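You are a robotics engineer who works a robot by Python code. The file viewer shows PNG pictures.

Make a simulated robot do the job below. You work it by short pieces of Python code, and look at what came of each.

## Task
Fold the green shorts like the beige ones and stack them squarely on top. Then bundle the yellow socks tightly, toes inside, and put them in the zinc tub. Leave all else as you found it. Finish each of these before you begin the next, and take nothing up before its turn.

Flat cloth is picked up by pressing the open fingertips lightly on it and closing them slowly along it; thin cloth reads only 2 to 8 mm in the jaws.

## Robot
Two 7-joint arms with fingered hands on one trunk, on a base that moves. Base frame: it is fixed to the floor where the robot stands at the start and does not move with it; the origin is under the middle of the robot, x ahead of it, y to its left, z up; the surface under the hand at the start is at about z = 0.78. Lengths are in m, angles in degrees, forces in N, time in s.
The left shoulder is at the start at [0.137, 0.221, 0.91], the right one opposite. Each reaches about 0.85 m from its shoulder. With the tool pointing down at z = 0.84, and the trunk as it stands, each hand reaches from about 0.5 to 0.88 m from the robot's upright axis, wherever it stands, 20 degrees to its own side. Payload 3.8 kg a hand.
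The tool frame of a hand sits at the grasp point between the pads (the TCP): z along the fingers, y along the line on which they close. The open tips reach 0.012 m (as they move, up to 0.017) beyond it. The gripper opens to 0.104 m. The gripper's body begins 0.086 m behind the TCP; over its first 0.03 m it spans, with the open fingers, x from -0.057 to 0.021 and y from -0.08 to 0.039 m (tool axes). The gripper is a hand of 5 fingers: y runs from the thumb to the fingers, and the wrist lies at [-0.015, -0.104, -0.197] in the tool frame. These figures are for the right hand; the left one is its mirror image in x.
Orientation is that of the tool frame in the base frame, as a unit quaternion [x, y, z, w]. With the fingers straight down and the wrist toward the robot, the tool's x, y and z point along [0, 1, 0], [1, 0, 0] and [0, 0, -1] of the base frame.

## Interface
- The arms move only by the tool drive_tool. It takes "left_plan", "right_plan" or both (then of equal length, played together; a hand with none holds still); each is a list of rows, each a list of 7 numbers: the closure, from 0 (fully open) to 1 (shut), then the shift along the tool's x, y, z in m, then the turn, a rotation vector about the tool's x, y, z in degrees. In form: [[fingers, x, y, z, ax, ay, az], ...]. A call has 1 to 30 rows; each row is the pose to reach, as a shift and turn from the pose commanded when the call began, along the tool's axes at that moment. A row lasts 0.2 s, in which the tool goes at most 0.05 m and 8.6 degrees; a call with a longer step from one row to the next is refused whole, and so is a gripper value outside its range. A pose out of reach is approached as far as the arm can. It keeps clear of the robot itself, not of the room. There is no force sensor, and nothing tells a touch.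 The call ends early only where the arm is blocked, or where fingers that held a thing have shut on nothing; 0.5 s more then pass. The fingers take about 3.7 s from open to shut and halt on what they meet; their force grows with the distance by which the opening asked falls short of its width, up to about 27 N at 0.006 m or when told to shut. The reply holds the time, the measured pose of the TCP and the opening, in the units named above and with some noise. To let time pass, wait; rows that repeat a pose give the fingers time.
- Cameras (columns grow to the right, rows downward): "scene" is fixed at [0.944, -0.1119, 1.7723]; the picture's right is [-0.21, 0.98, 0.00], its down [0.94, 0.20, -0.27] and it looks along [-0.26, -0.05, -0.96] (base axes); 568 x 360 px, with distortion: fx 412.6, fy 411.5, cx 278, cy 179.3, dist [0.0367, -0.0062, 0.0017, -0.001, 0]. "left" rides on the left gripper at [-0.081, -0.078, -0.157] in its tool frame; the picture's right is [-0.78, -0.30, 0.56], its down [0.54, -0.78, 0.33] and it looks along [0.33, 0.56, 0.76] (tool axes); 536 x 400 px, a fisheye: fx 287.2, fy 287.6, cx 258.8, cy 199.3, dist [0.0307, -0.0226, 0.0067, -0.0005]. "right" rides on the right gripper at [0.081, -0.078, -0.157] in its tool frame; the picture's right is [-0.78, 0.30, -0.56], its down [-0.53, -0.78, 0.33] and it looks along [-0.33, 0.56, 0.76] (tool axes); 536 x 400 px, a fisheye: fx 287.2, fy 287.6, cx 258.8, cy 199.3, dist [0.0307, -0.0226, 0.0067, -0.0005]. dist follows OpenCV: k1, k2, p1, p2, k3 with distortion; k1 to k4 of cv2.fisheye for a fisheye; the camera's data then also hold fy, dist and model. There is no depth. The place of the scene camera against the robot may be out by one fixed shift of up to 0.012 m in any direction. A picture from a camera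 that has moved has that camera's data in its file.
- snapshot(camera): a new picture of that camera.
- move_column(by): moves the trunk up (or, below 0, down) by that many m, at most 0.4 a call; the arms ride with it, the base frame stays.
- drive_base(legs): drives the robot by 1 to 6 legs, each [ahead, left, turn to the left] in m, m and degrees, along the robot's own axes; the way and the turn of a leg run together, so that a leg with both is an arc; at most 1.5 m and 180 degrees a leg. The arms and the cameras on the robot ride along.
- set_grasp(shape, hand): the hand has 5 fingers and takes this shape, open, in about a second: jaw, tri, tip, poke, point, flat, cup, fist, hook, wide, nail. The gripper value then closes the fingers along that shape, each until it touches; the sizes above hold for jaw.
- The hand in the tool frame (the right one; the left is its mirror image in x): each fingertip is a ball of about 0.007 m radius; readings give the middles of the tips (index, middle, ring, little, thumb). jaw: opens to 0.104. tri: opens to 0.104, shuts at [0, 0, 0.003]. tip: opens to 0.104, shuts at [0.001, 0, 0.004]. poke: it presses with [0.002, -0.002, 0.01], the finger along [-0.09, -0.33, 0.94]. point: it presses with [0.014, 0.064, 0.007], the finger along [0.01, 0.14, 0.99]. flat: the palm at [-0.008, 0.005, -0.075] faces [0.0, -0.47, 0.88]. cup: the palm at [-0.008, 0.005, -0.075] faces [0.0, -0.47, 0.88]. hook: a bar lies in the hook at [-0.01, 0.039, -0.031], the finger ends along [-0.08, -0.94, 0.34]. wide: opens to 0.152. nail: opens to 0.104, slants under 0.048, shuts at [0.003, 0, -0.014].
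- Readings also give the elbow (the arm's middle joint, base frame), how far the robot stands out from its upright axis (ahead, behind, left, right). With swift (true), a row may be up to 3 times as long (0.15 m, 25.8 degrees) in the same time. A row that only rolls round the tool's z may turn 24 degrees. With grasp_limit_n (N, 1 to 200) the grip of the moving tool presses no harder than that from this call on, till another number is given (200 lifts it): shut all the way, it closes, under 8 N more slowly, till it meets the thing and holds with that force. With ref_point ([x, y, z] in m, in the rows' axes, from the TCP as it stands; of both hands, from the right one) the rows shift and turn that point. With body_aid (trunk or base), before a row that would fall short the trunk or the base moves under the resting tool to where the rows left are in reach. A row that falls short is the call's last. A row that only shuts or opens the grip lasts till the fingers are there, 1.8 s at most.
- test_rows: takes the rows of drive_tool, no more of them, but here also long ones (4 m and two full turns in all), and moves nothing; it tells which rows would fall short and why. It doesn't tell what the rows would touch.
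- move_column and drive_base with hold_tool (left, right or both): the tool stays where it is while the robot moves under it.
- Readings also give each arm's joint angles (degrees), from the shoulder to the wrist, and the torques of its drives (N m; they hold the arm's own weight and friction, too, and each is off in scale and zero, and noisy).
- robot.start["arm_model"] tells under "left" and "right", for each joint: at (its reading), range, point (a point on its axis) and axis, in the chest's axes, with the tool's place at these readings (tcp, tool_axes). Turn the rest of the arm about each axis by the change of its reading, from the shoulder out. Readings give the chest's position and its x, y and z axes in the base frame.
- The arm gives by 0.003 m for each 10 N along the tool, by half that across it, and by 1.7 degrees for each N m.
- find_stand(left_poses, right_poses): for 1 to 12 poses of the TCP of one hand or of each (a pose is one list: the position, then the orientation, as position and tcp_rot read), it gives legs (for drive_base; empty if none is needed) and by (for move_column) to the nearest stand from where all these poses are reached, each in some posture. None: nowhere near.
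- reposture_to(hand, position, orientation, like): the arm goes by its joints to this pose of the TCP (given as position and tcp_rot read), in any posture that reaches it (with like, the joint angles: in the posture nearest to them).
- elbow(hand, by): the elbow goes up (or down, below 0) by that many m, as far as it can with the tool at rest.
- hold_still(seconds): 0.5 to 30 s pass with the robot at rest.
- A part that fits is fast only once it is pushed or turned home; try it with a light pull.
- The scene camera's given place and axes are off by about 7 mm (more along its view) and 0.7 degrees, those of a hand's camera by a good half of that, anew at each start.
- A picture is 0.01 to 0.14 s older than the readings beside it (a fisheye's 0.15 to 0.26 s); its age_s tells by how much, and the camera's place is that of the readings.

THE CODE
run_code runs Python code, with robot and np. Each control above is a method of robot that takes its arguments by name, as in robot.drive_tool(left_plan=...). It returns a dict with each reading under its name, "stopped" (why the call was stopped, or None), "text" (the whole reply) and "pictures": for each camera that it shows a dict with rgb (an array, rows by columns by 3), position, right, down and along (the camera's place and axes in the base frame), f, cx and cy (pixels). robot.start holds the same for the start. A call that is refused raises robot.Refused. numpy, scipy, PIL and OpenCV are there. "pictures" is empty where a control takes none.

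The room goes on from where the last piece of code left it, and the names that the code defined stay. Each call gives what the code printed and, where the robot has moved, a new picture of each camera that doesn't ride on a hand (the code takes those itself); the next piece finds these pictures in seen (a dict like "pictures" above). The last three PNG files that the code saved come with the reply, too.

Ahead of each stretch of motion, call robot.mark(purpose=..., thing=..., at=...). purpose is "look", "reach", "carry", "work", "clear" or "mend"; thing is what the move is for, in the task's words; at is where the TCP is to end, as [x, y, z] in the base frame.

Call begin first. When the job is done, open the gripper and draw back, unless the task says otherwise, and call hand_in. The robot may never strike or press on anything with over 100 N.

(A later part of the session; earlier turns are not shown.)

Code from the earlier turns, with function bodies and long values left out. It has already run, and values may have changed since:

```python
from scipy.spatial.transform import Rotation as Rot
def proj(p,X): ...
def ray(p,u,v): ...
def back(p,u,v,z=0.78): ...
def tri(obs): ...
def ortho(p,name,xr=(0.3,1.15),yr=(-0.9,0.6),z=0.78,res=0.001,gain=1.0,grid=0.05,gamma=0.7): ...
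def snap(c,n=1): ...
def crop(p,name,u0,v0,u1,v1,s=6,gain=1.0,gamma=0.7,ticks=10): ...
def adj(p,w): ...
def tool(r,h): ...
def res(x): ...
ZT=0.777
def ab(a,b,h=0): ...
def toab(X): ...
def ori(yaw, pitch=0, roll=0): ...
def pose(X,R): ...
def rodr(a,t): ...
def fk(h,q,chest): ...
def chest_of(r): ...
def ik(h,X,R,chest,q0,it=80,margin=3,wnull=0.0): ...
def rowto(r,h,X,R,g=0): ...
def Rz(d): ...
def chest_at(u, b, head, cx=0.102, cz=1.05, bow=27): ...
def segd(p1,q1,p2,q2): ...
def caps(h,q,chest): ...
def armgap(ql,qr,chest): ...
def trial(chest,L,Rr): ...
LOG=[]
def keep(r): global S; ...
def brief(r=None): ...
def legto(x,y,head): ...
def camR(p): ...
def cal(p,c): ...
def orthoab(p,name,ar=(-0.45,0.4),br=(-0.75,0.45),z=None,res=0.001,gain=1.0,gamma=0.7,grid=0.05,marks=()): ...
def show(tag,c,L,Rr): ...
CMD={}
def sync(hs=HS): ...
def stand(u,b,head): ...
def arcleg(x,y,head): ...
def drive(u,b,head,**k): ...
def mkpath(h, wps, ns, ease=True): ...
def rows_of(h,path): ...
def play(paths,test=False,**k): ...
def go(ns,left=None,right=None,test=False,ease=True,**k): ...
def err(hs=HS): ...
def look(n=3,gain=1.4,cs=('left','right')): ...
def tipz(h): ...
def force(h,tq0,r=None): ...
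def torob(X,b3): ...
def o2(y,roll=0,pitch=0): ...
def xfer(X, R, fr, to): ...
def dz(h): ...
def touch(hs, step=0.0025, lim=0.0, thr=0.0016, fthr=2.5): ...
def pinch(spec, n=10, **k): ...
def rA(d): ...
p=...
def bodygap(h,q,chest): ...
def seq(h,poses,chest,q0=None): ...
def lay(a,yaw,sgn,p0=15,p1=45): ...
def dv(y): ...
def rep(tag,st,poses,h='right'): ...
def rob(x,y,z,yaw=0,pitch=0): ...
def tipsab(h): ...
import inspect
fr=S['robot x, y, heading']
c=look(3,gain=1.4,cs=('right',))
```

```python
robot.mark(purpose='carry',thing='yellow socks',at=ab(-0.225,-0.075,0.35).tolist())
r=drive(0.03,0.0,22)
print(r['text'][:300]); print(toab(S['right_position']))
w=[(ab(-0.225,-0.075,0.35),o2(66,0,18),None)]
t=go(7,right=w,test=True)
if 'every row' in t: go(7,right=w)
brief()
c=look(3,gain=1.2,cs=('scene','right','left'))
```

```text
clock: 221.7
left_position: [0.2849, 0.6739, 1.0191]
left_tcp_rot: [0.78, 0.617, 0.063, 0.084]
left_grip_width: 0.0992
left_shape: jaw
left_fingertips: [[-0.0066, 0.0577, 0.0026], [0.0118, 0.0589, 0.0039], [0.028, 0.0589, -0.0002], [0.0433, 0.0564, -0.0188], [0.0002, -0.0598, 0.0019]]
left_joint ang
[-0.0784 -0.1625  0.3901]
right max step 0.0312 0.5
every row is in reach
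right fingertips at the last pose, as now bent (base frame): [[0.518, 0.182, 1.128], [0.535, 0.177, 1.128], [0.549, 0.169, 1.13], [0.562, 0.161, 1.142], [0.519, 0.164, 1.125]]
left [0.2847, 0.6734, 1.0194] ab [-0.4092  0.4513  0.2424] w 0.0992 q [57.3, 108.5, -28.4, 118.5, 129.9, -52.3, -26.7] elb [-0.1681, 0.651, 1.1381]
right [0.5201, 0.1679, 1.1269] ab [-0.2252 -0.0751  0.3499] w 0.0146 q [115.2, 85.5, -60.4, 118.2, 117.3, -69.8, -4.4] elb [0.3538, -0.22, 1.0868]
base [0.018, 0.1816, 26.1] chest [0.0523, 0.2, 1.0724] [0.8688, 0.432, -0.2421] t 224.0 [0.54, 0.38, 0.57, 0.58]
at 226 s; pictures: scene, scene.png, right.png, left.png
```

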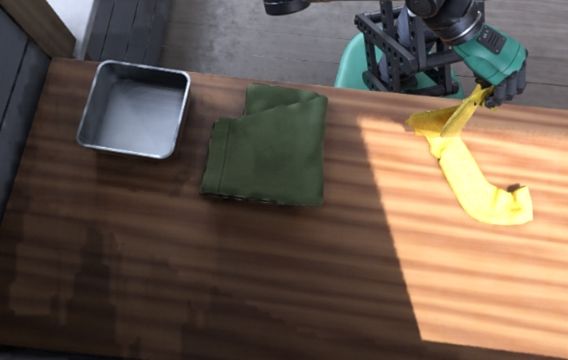

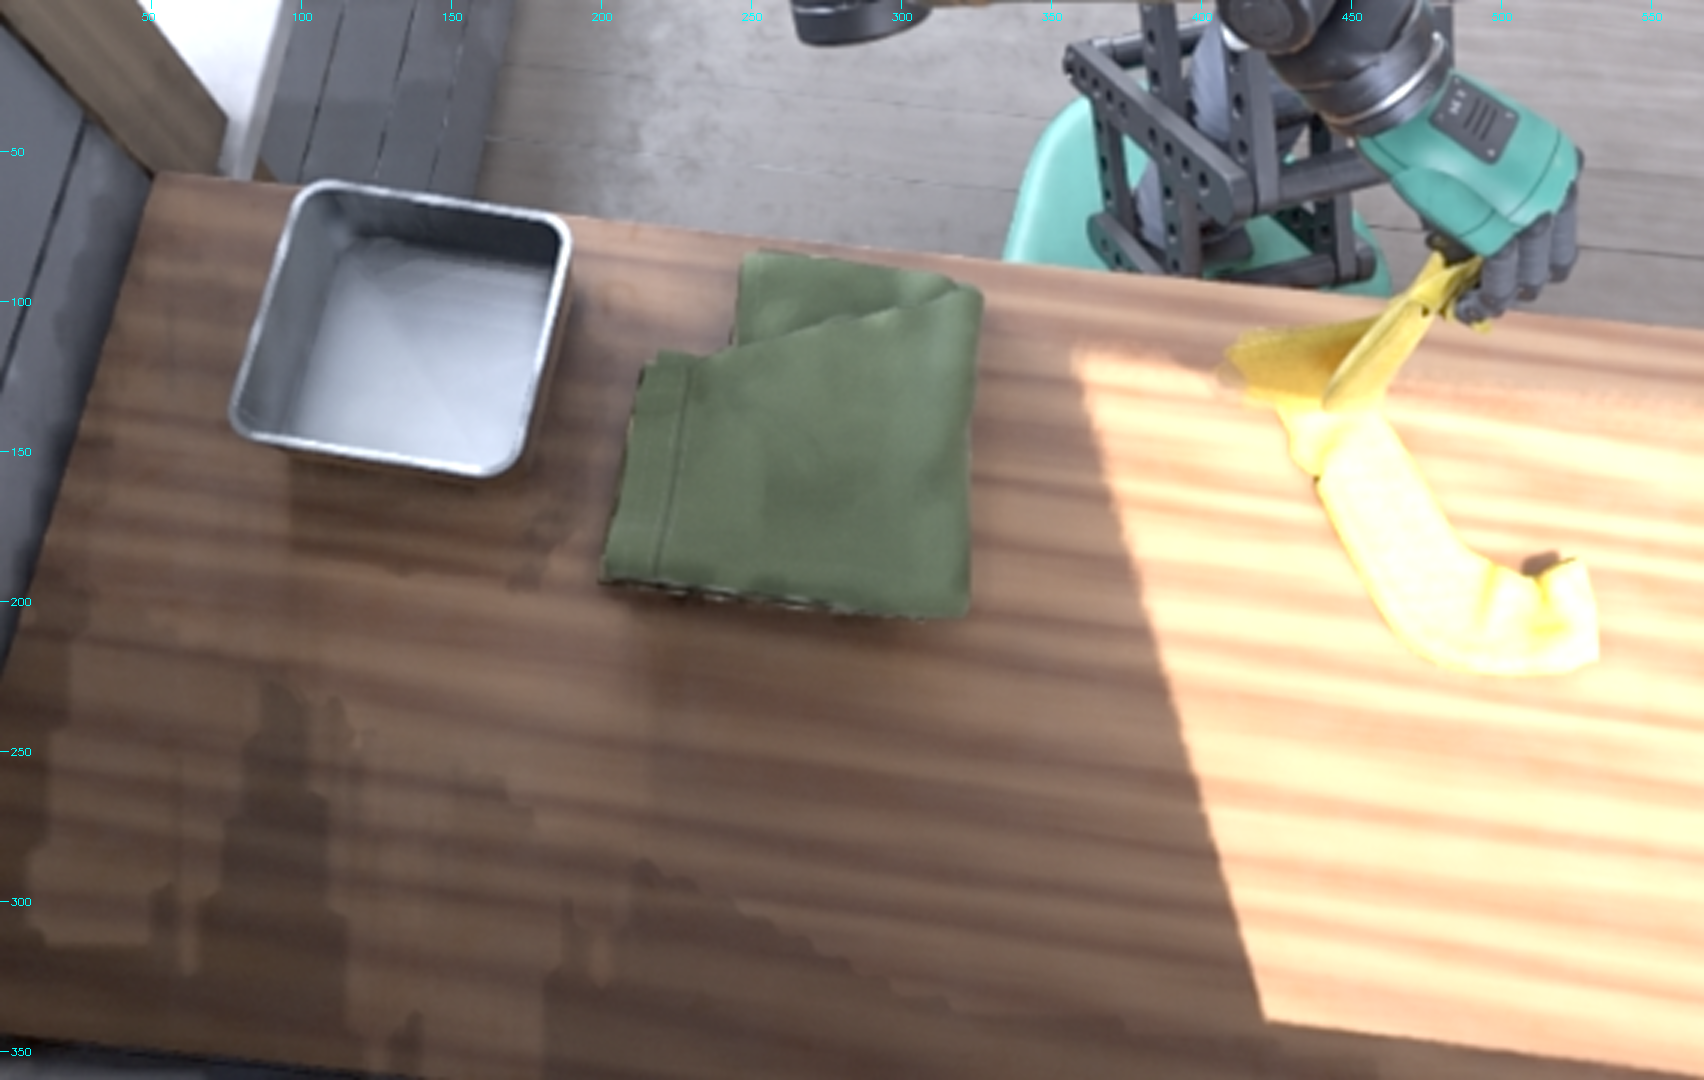

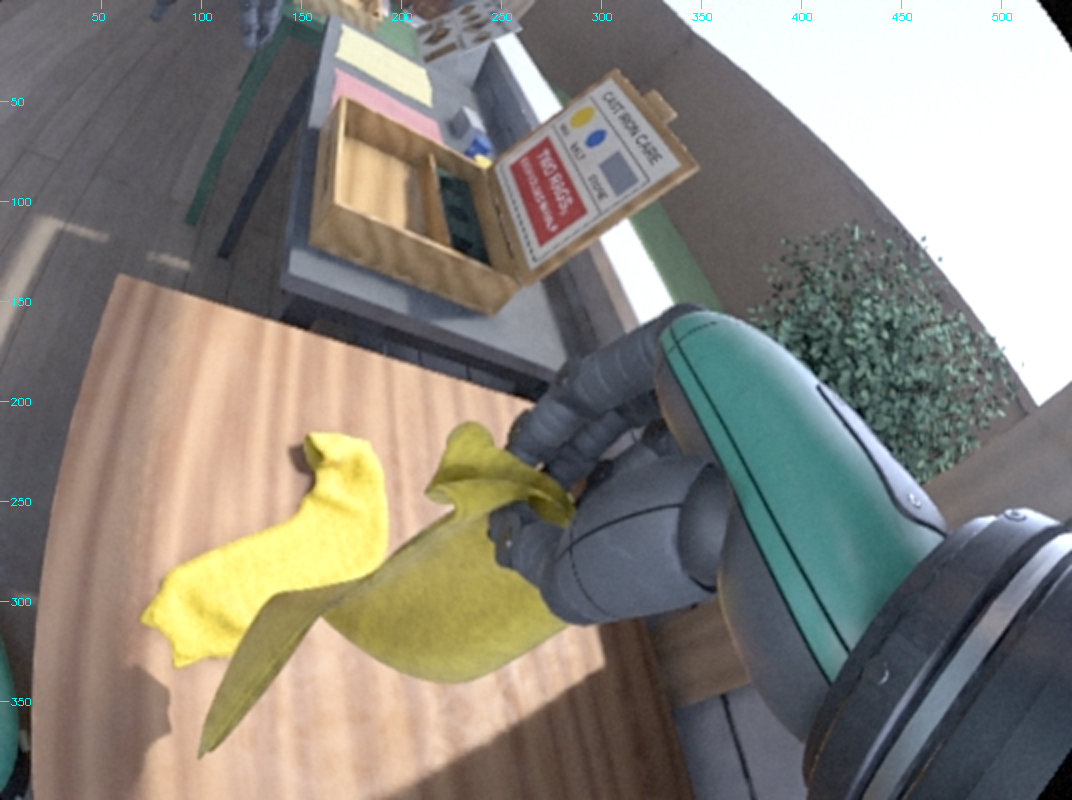

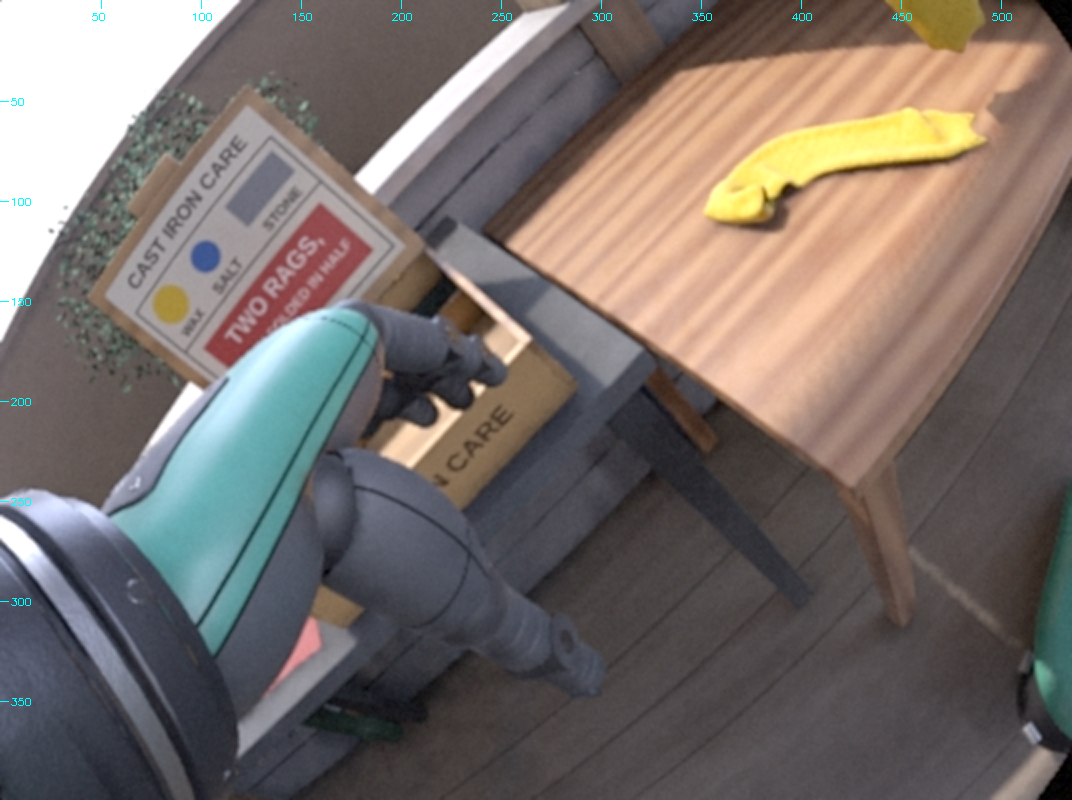

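```python
c=look(3,gain=1.0,cs=('scene','right','left'))
crop(c['scene'],'scene.png',390,60,550,240,s=6,gain=0.9,gamma=1.0)
crop(c['left'],'left.png',330,0,530,130,s=6,gain=1.0,gamma=0.8)
crop(c['right'],'right.png',50,190,310,400,s=4,gain=1.0,gamma=0.8)
```

```text
at 226 s; pictures: scene.png, left.png, right.png
```

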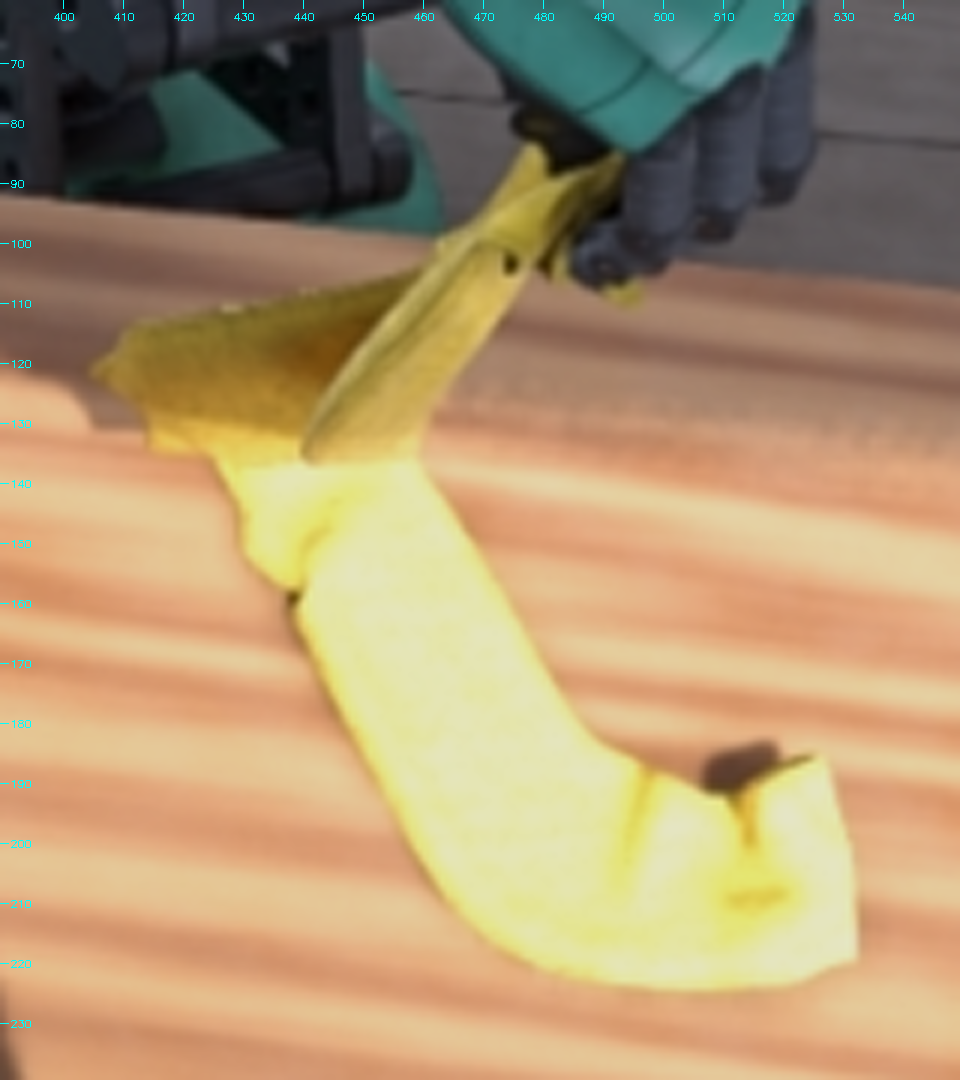

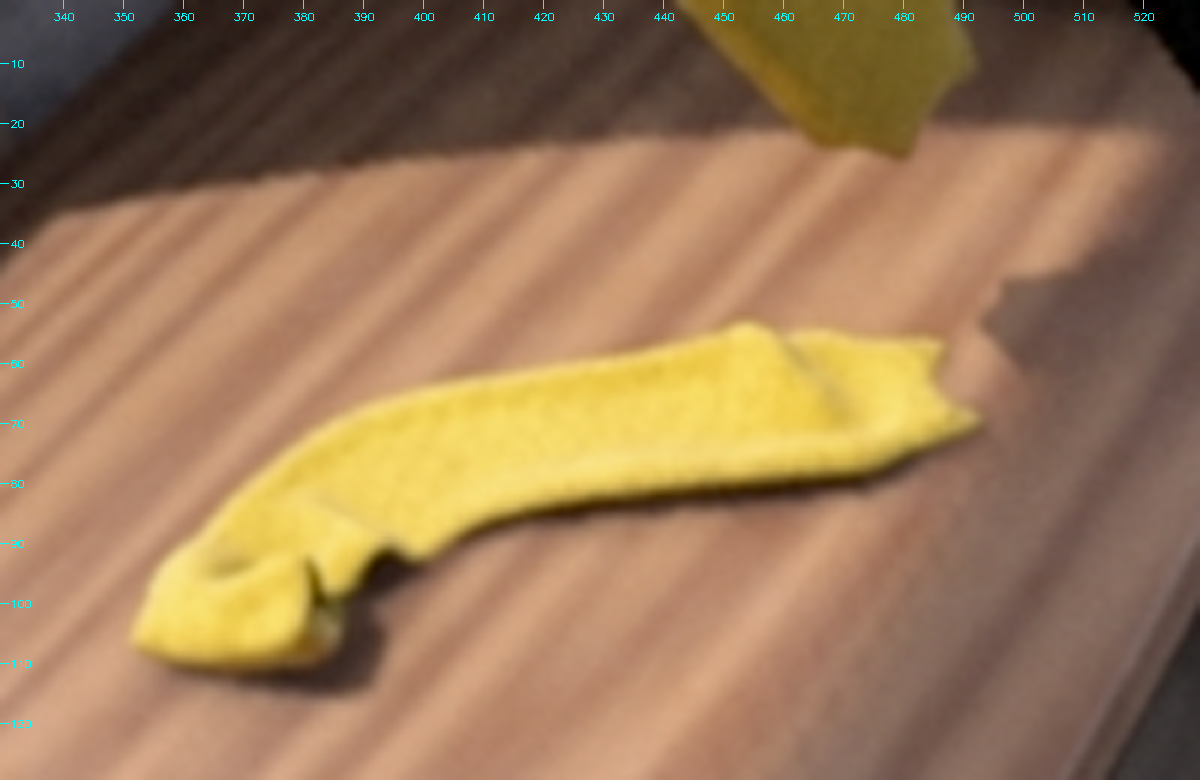

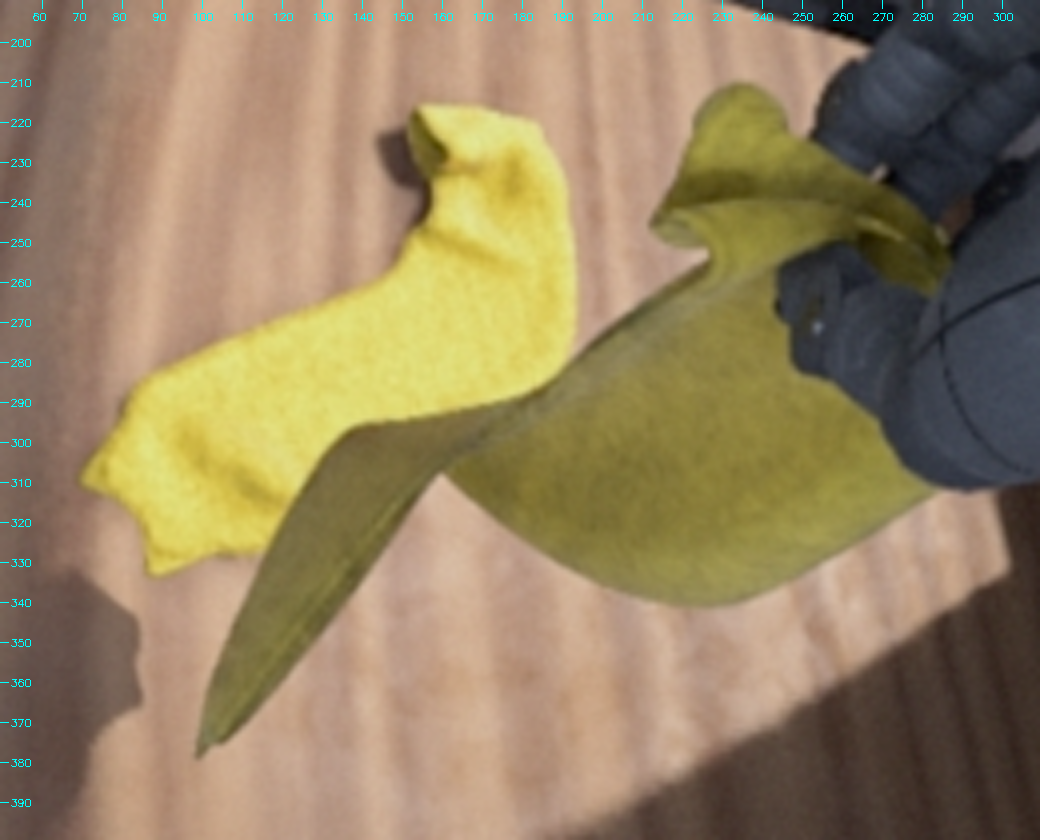

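```python
for s_ in [(405,121),(411,113),(414,134)]:
    for l_ in [(492,10),(480,25),(466,24)]:
        X,e=tri([(c['scene'],*s_),(c['left'],*l_)]); print(s_,l_,toab(X),np.round(e,4), proj(c['right'],X).round())
print(toab(back(c['right'],70,310,ZT+.004)),toab(back(c['right'],87,333,ZT+.004)),toab(back(c['left'],493,69,ZT+.004)),toab(back(c['left'],486,57,ZT+.004)))
```

```text
(405, 121) (492, 10) [-0.2809 -0.1357  0.0715] [0.0044 0.0044] [ 95. 378.]
(405, 121) (480, 25) [-0.2729 -0.1199  0.0504] [0.0156 0.0156] [ 98. 368.]
(405, 121) (466, 24) [-0.2572 -0.1142  0.0589] [0.0294 0.0294] [110. 364.]
(411, 113) (492, 10) [-0.2931 -0.1225  0.0819] [0.0013 0.0013] [ 87. 368.]
(411, 113) (480, 25) [-0.2855 -0.1068  0.0619] [0.0207 0.0207] [ 90. 357.]
(411, 113) (466, 24) [-0.2702 -0.1013  0.0703] [0.0341 0.0341] [101. 353.]
(414, 134) (492, 10) [-0.2675 -0.1214  0.0704] [0.0231 0.0231] [104. 368.]
(414, 134) (480, 25) [-0.2591 -0.1061  0.0481] [0.0037 0.0037] [106. 359.]
(414, 134) (466, 24) [-0.2435 -0.1011  0.0558] [0.0104 0.0104] [118. 355.]
[-0.3073 -0.0282  0.004 ] [-0.2794 -0.0621  0.004 ] [-0.3146 -0.0311  0.004 ] [-0.286  -0.0621  0.004 ]
at 226 s; pictures: none, as the robot has not moved
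```

```python
w=[(ab(-0.245,-0.06,0.308),o2(46,0,22),None),(ab(-0.228,-0.012,0.255),o2(50,0,18),None),(ab(-0.188,0.048,0.175),o2(60,0,10),None)]
t=go([6,4,5],right=w,test=True)
if 'every row' in t:
    robot.mark(purpose='carry',thing='yellow socks',at=w[-1][0].tolist())
    go([6,4,5],right=w)
    brief()
    c=look(3,gain=1.0,cs=('scene','right','left'))
    crop(c['scene'],'scene.png',390,60,560,240,s=6,gain=0.9,gamma=1.0)
    crop(c['left'],'left.png',330,0,530,130,s=6,gain=1.0,gamma=0.8)
```

```text
right max step 0.0263 4.1
every row is in reach
right fingertips at the last pose, as now bent (base frame): [[0.545, 0.308, 0.951], [0.561, 0.302, 0.951], [0.574, 0.292, 0.954], [0.587, 0.285, 0.966], [0.543, 0.29, 0.951]]
left [0.2848, 0.6732, 1.0198] ab [-0.4091  0.4511  0.2428] w 0.0992 q [57.3, 108.5, -28.5, 118.5, 129.9, -52.3, -26.7] elb [-0.1688, 0.651, 1.139]
right [0.5453, 0.2939, 0.9514] ab [-0.1876  0.0478  0.1744] w 0.0146 q [101.9, 67.5, -76.2, 122.0, 81.6, -55.4, 18.9] elb [0.4251, -0.151, 1.0649]
base [0.0181, 0.1816, 26.1] chest [0.0522, 0.1994, 1.0725] [0.8689, 0.432, -0.2416] t 229.5 [0.58, 0.38, 0.57, 0.55]
at 230 s; pictures: scene, right.png, scene.png, left.png
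```

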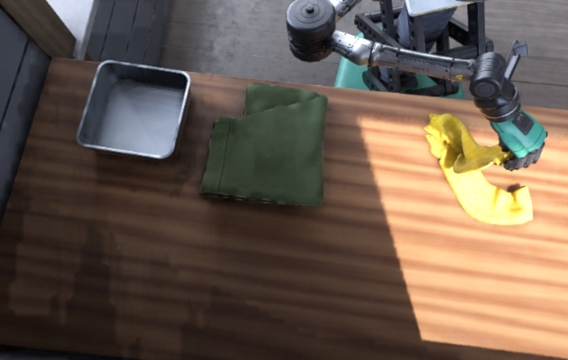

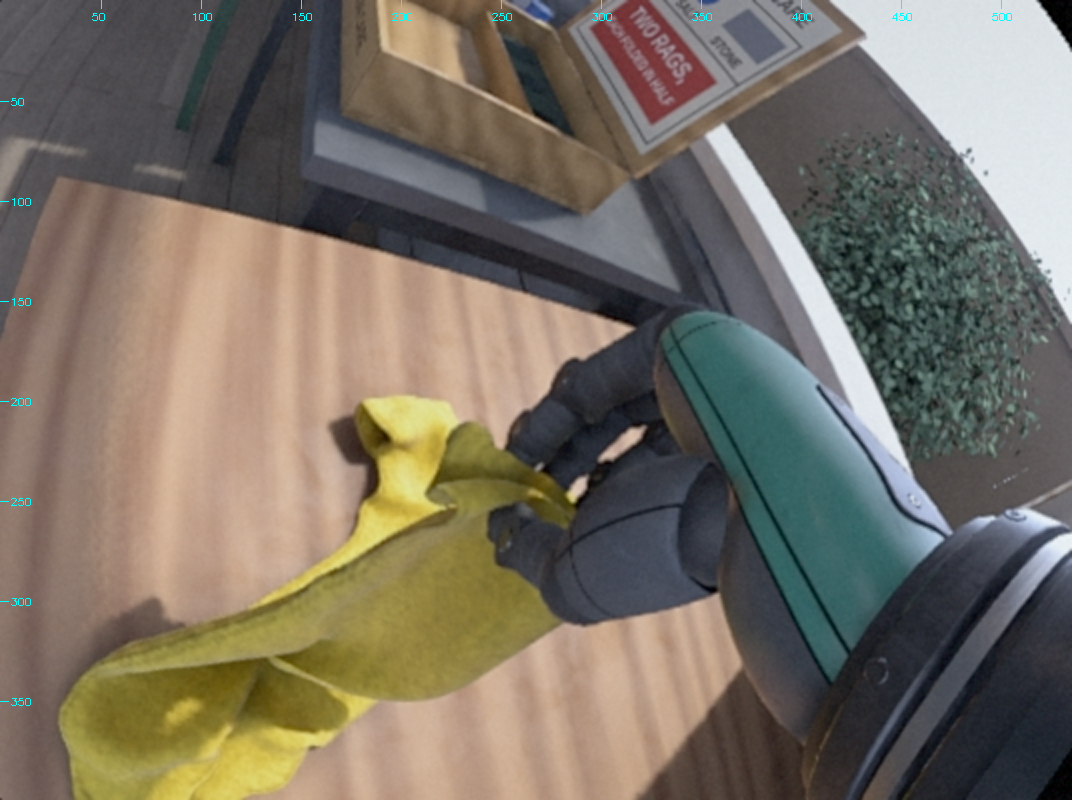

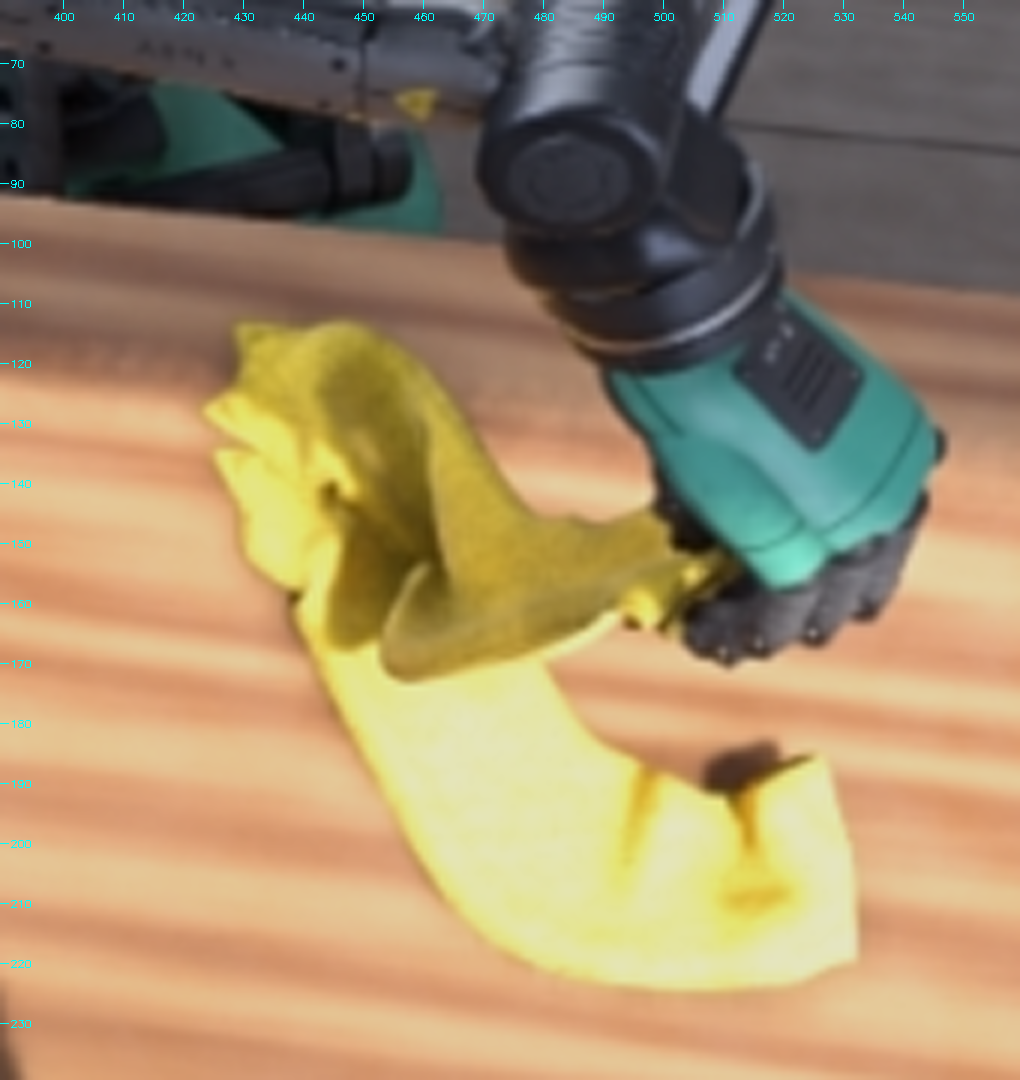

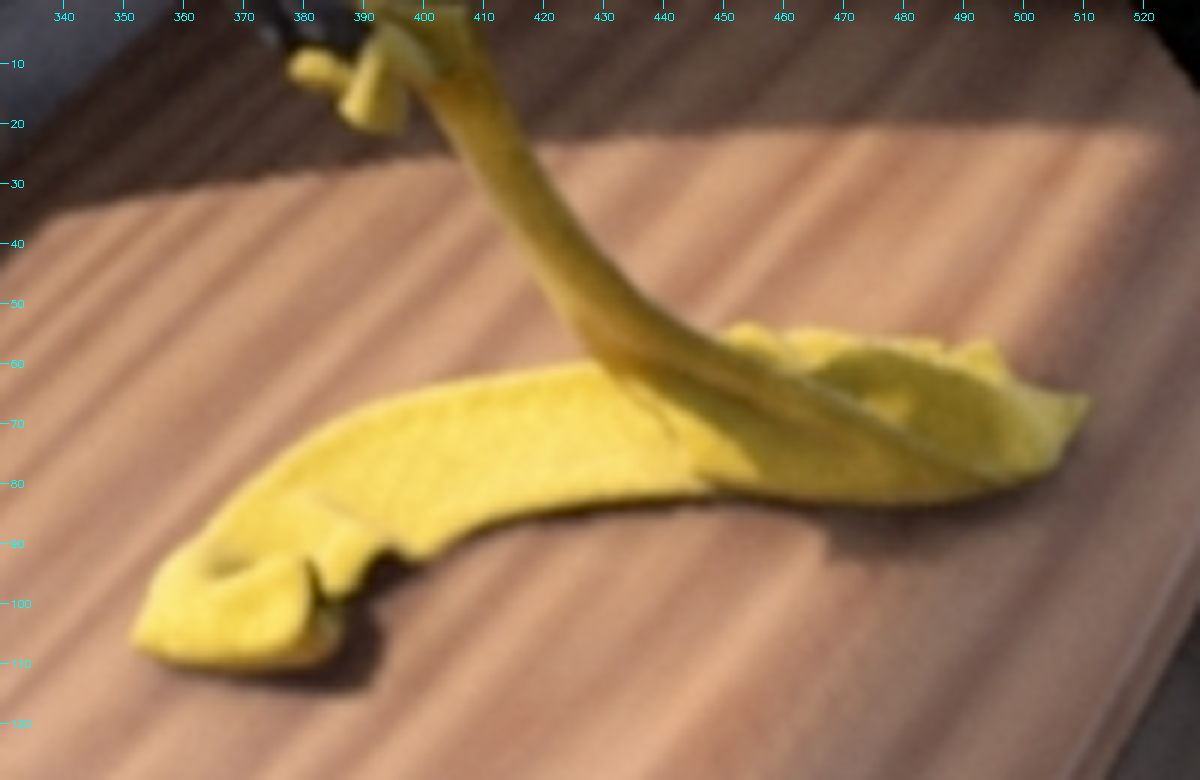

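```python
w=[(ab(-0.14,0.085,0.135),o2(64,0,8),None),(ab(-0.112,0.128,0.085),o2(72,0,6),None)]
t=go([4,4],right=w,test=True)
if 'every row' in t:
    robot.mark(purpose='carry',thing='yellow socks',at=w[-1][0].tolist())
    go([4,4],right=w)
    brief()
    c=look(3,gain=1.0,cs=('scene','right','left'))
    crop(c['scene'],'scene.png',390,60,560,240,s=6,gain=0.9,gamma=1.0)
    crop(c['left'],'left.png',330,0,530,130,s=6,gain=1.0,gamma=0.8)
```

```text
right max step 0.0218 2.5
every row is in reach
right fingertips at the last pose, as now bent (base frame): [[0.61, 0.395, 0.86], [0.627, 0.392, 0.861], [0.642, 0.385, 0.863], [0.656, 0.382, 0.875], [0.612, 0.376, 0.862]]
left [0.2848, 0.6733, 1.0197] ab [-0.4091  0.4512  0.2427] w 0.0992 q [57.3, 108.5, -28.4, 118.5, 129.9, -52.3, -26.7] elb [-0.168, 0.651, 1.1381]
right [0.6138, 0.3809, 0.8618] ab [-0.1108  0.1275  0.0848] w 0.0146 q [96.3, 44.8, -82.2, 90.6, 89.9, -49.6, -7.9] elb [0.47, -0.0461, 1.0359]
base [0.018, 0.1816, 26.1] chest [0.0524, 0.1996, 1.0722] [0.8688, 0.4319, -0.2422] t 232.0 [0.68, 0.38, 0.57, 0.48]
at 232 s; pictures: scene, right.png, scene.png, left.png
```

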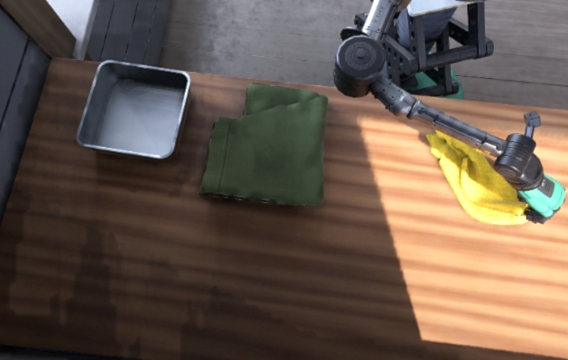

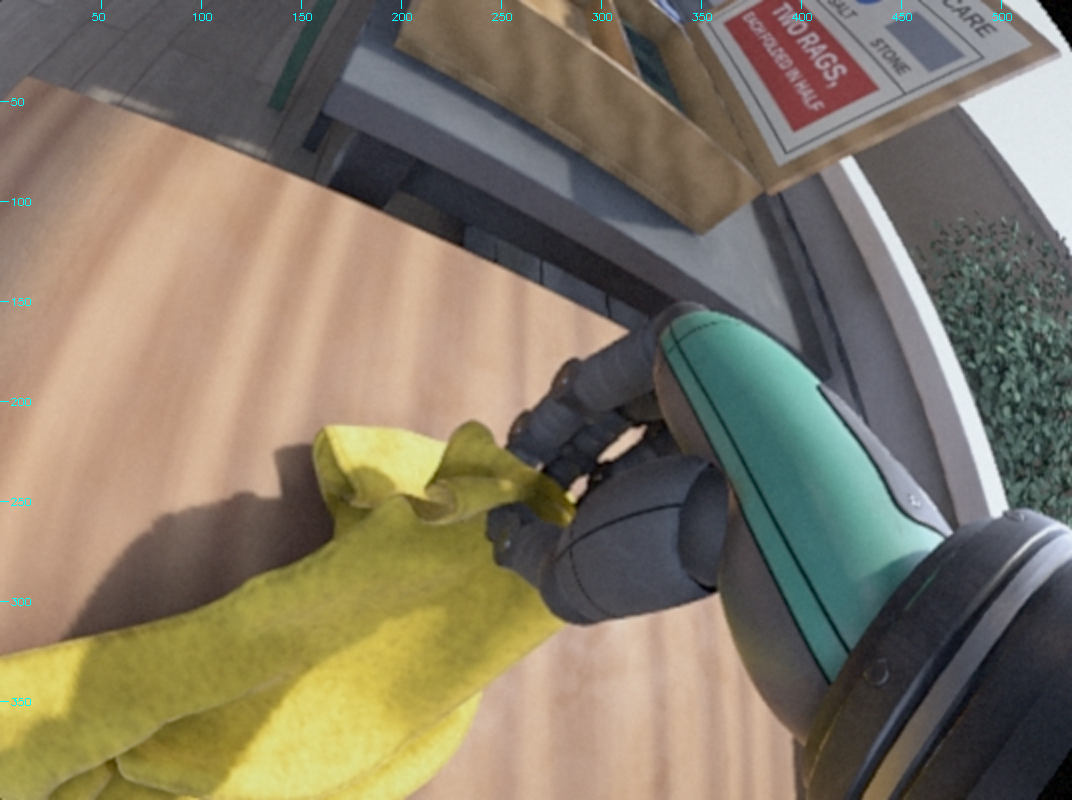

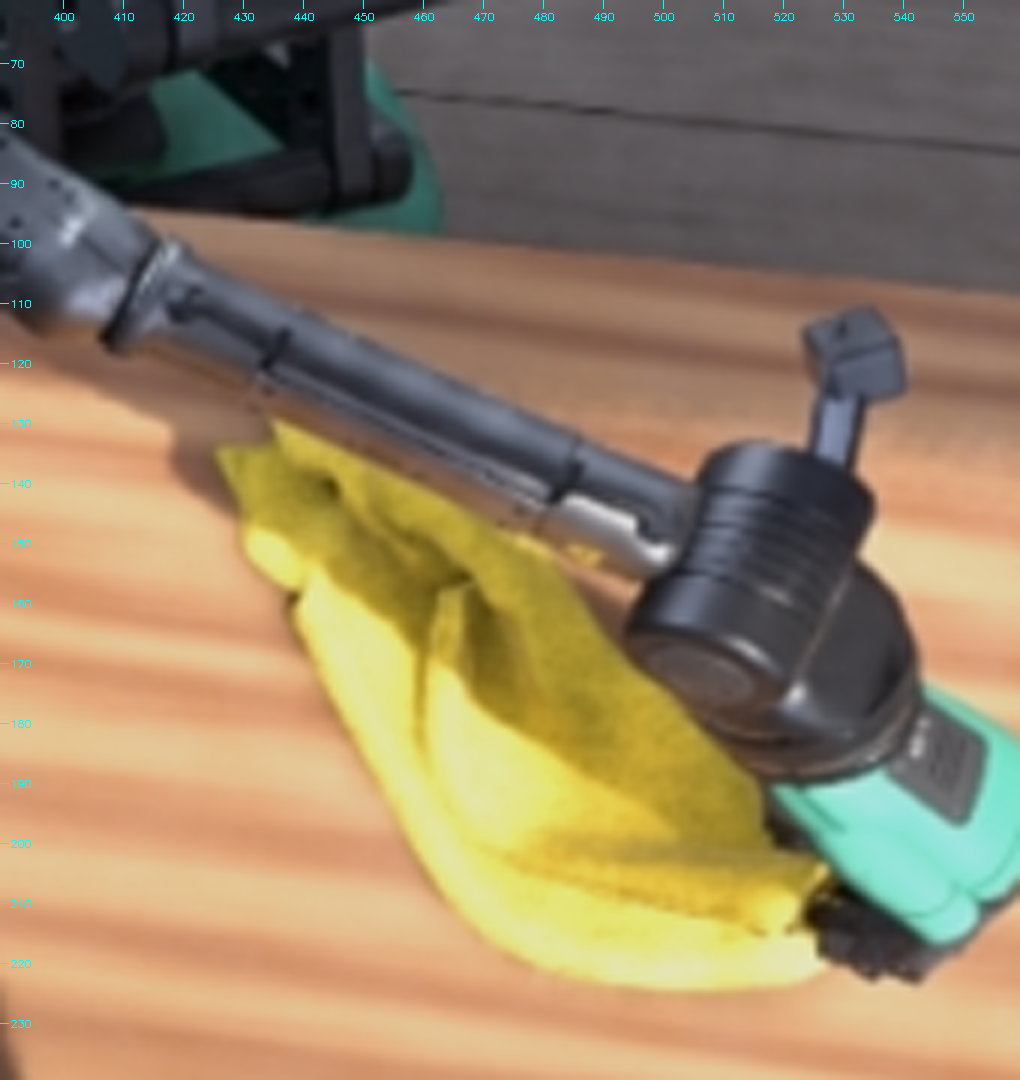

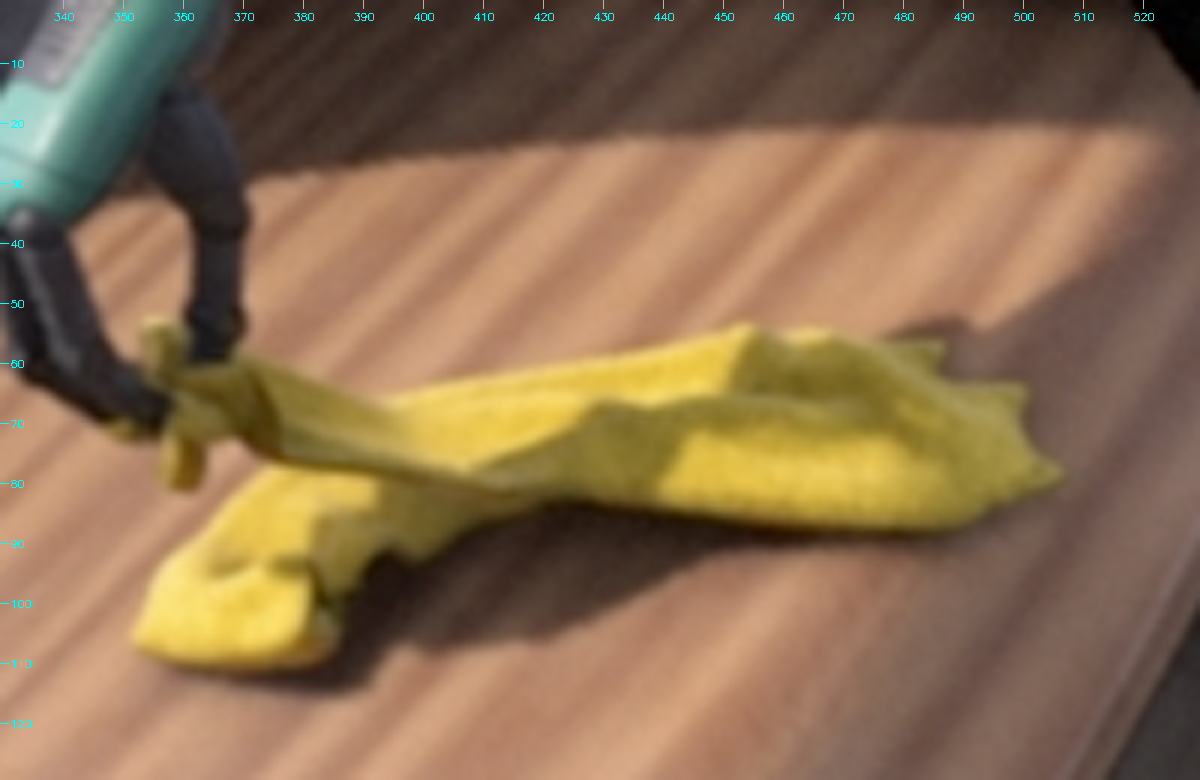

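```python
orthoab(c['scene'],'o.png',ar=(-0.40,0.0),br=(-0.15,0.25),z=ZT+0.008,res=0.0005,gain=0.85,gamma=1.0);
orthoab(c['left'],'o2.png',ar=(-0.40,0.0),br=(-0.15,0.25),z=ZT+0.008,res=0.0005,gain=1.0,gamma=0.8);
for nm,uv in dict(Aout=(486,57),Bout=(499,64),Bin=(506,78)).items(): print(nm,toab(back(c['left'],*uv,ZT+0.008)))
print(toab(back(c['scene'],435,130,ZT+0.01)))
```

```text
Aout [-0.2887 -0.057   0.008 ]
Bout [-0.3224 -0.0462  0.008 ]
Bin [-0.3503 -0.0124  0.008 ]
[-0.2895 -0.0401  0.01  ]
at 232 s; pictures: o.png, o2.png
```

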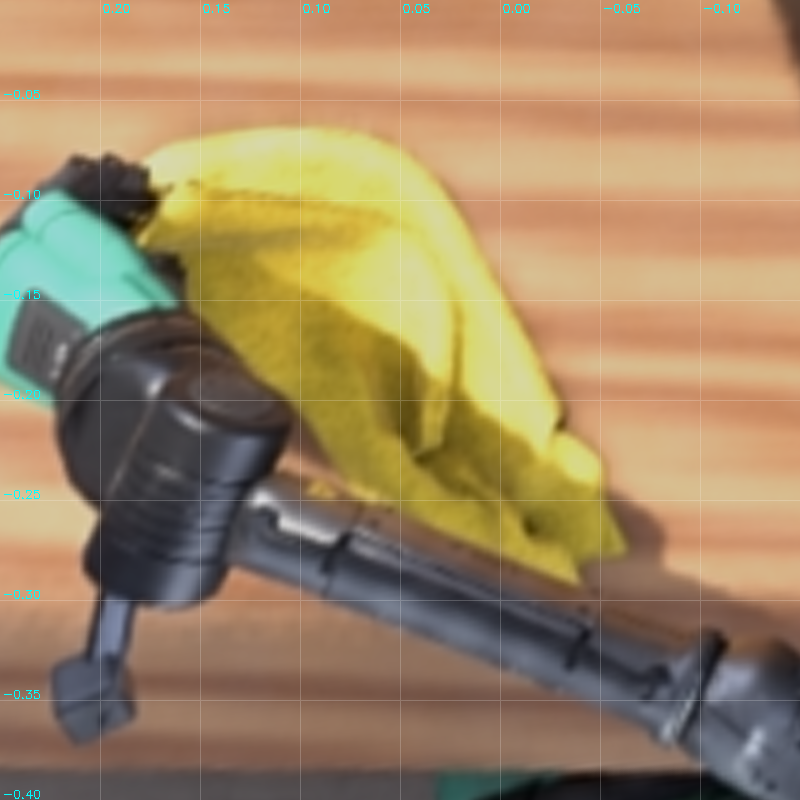

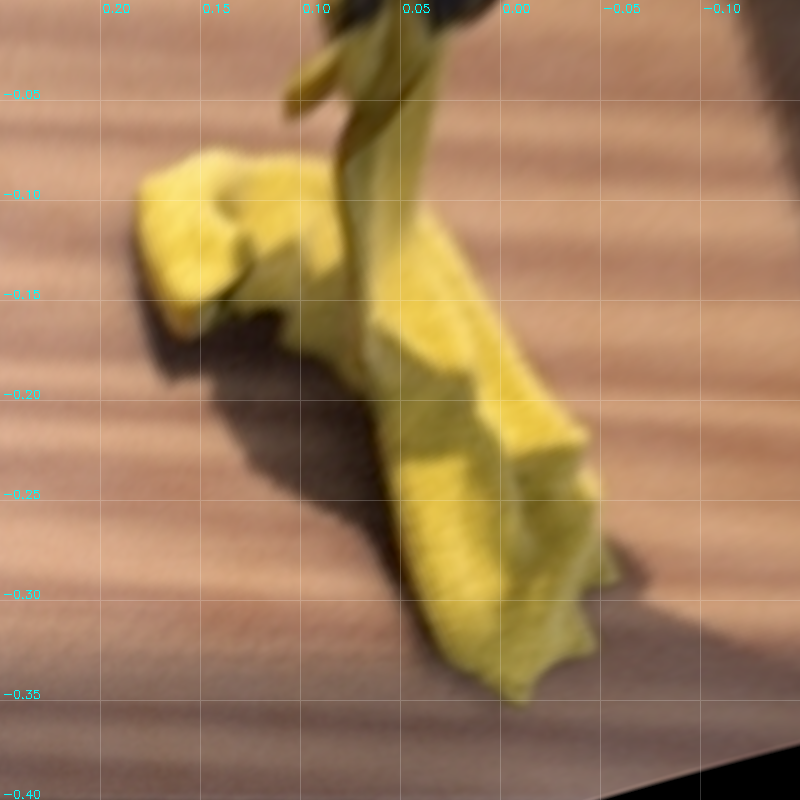

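```python
w=[(ab(-0.086,0.132,0.068),o2(72,0,4),None),(ab(-0.104,0.158,0.054),o2(82,0,0),None)]
t=go([3,3],right=w,test=True)
if 'every row' in t:
    robot.mark(purpose='carry',thing='yellow socks',at=w[-1][0].tolist())
    go([3,3],right=w)
    w=[(ab(-0.105,0.168,0.056),o2(84,0,-2),0.62),(ab(-0.115,0.165,0.105),o2(78,0,0),0.4),(ab(-0.22,0.04,0.15),o2(48,0,4),0.3)]
    robot.mark(purpose='clear',thing='yellow socks',at=w[-1][0].tolist())
    t=go([7,4,7],right=w,test=True)
    if 'every row' in t: go([7,4,7],right=w)
    brief()
    c=look(3,gain=1.0,cs=('scene','right','left'))
    orthoab(c['scene'],'scene.png',ar=(-0.40,0.0),br=(-0.15,0.25),z=ZT+0.008,res=0.0005,gain=0.85,gamma=1.0);
    crop(c['left'],'left.png',330,0,530,130,s=6,gain=1.0,gamma=0.8)
```

```text
right max step 0.0135 4.4
every row is in reach
right fingertips at the last pose, as now bent (base frame): [[0.612, 0.425, 0.828], [0.629, 0.425, 0.828], [0.645, 0.421, 0.831], [0.66, 0.422, 0.843], [0.617, 0.406, 0.831]]
right max step 0.0283 5.1
every row is in reach
right fingertips at the last pose, as now bent (base frame): [[0.517, 0.297, 0.925], [0.531, 0.287, 0.925], [0.542, 0.275, 0.928], [0.554, 0.266, 0.94], [0.51, 0.279, 0.926]]
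left [0.2849, 0.6733, 1.0196] ab [-0.409   0.4512  0.2426] w 0.0992 q [57.4, 108.5, -28.3, 118.5, 130.0, -52.4, -26.6] elb [-0.1681, 0.6509, 1.1367]
right [0.5137, 0.2827, 0.9272] ab [-0.2201  0.0398  0.1502] w 0.0732 q [106.9, 66.7, -82.5, 129.9, 71.7, -64.1, 40.9] elb [0.427, -0.148, 1.073]
base [0.018, 0.1816, 26.1] chest [0.0527, 0.2, 1.0712] [0.8684, 0.4319, -0.2435] t 238.2 [0.56, 0.38, 0.57, 0.54]
at 238 s; pictures: scene, right.png, scene.png, left.png
```

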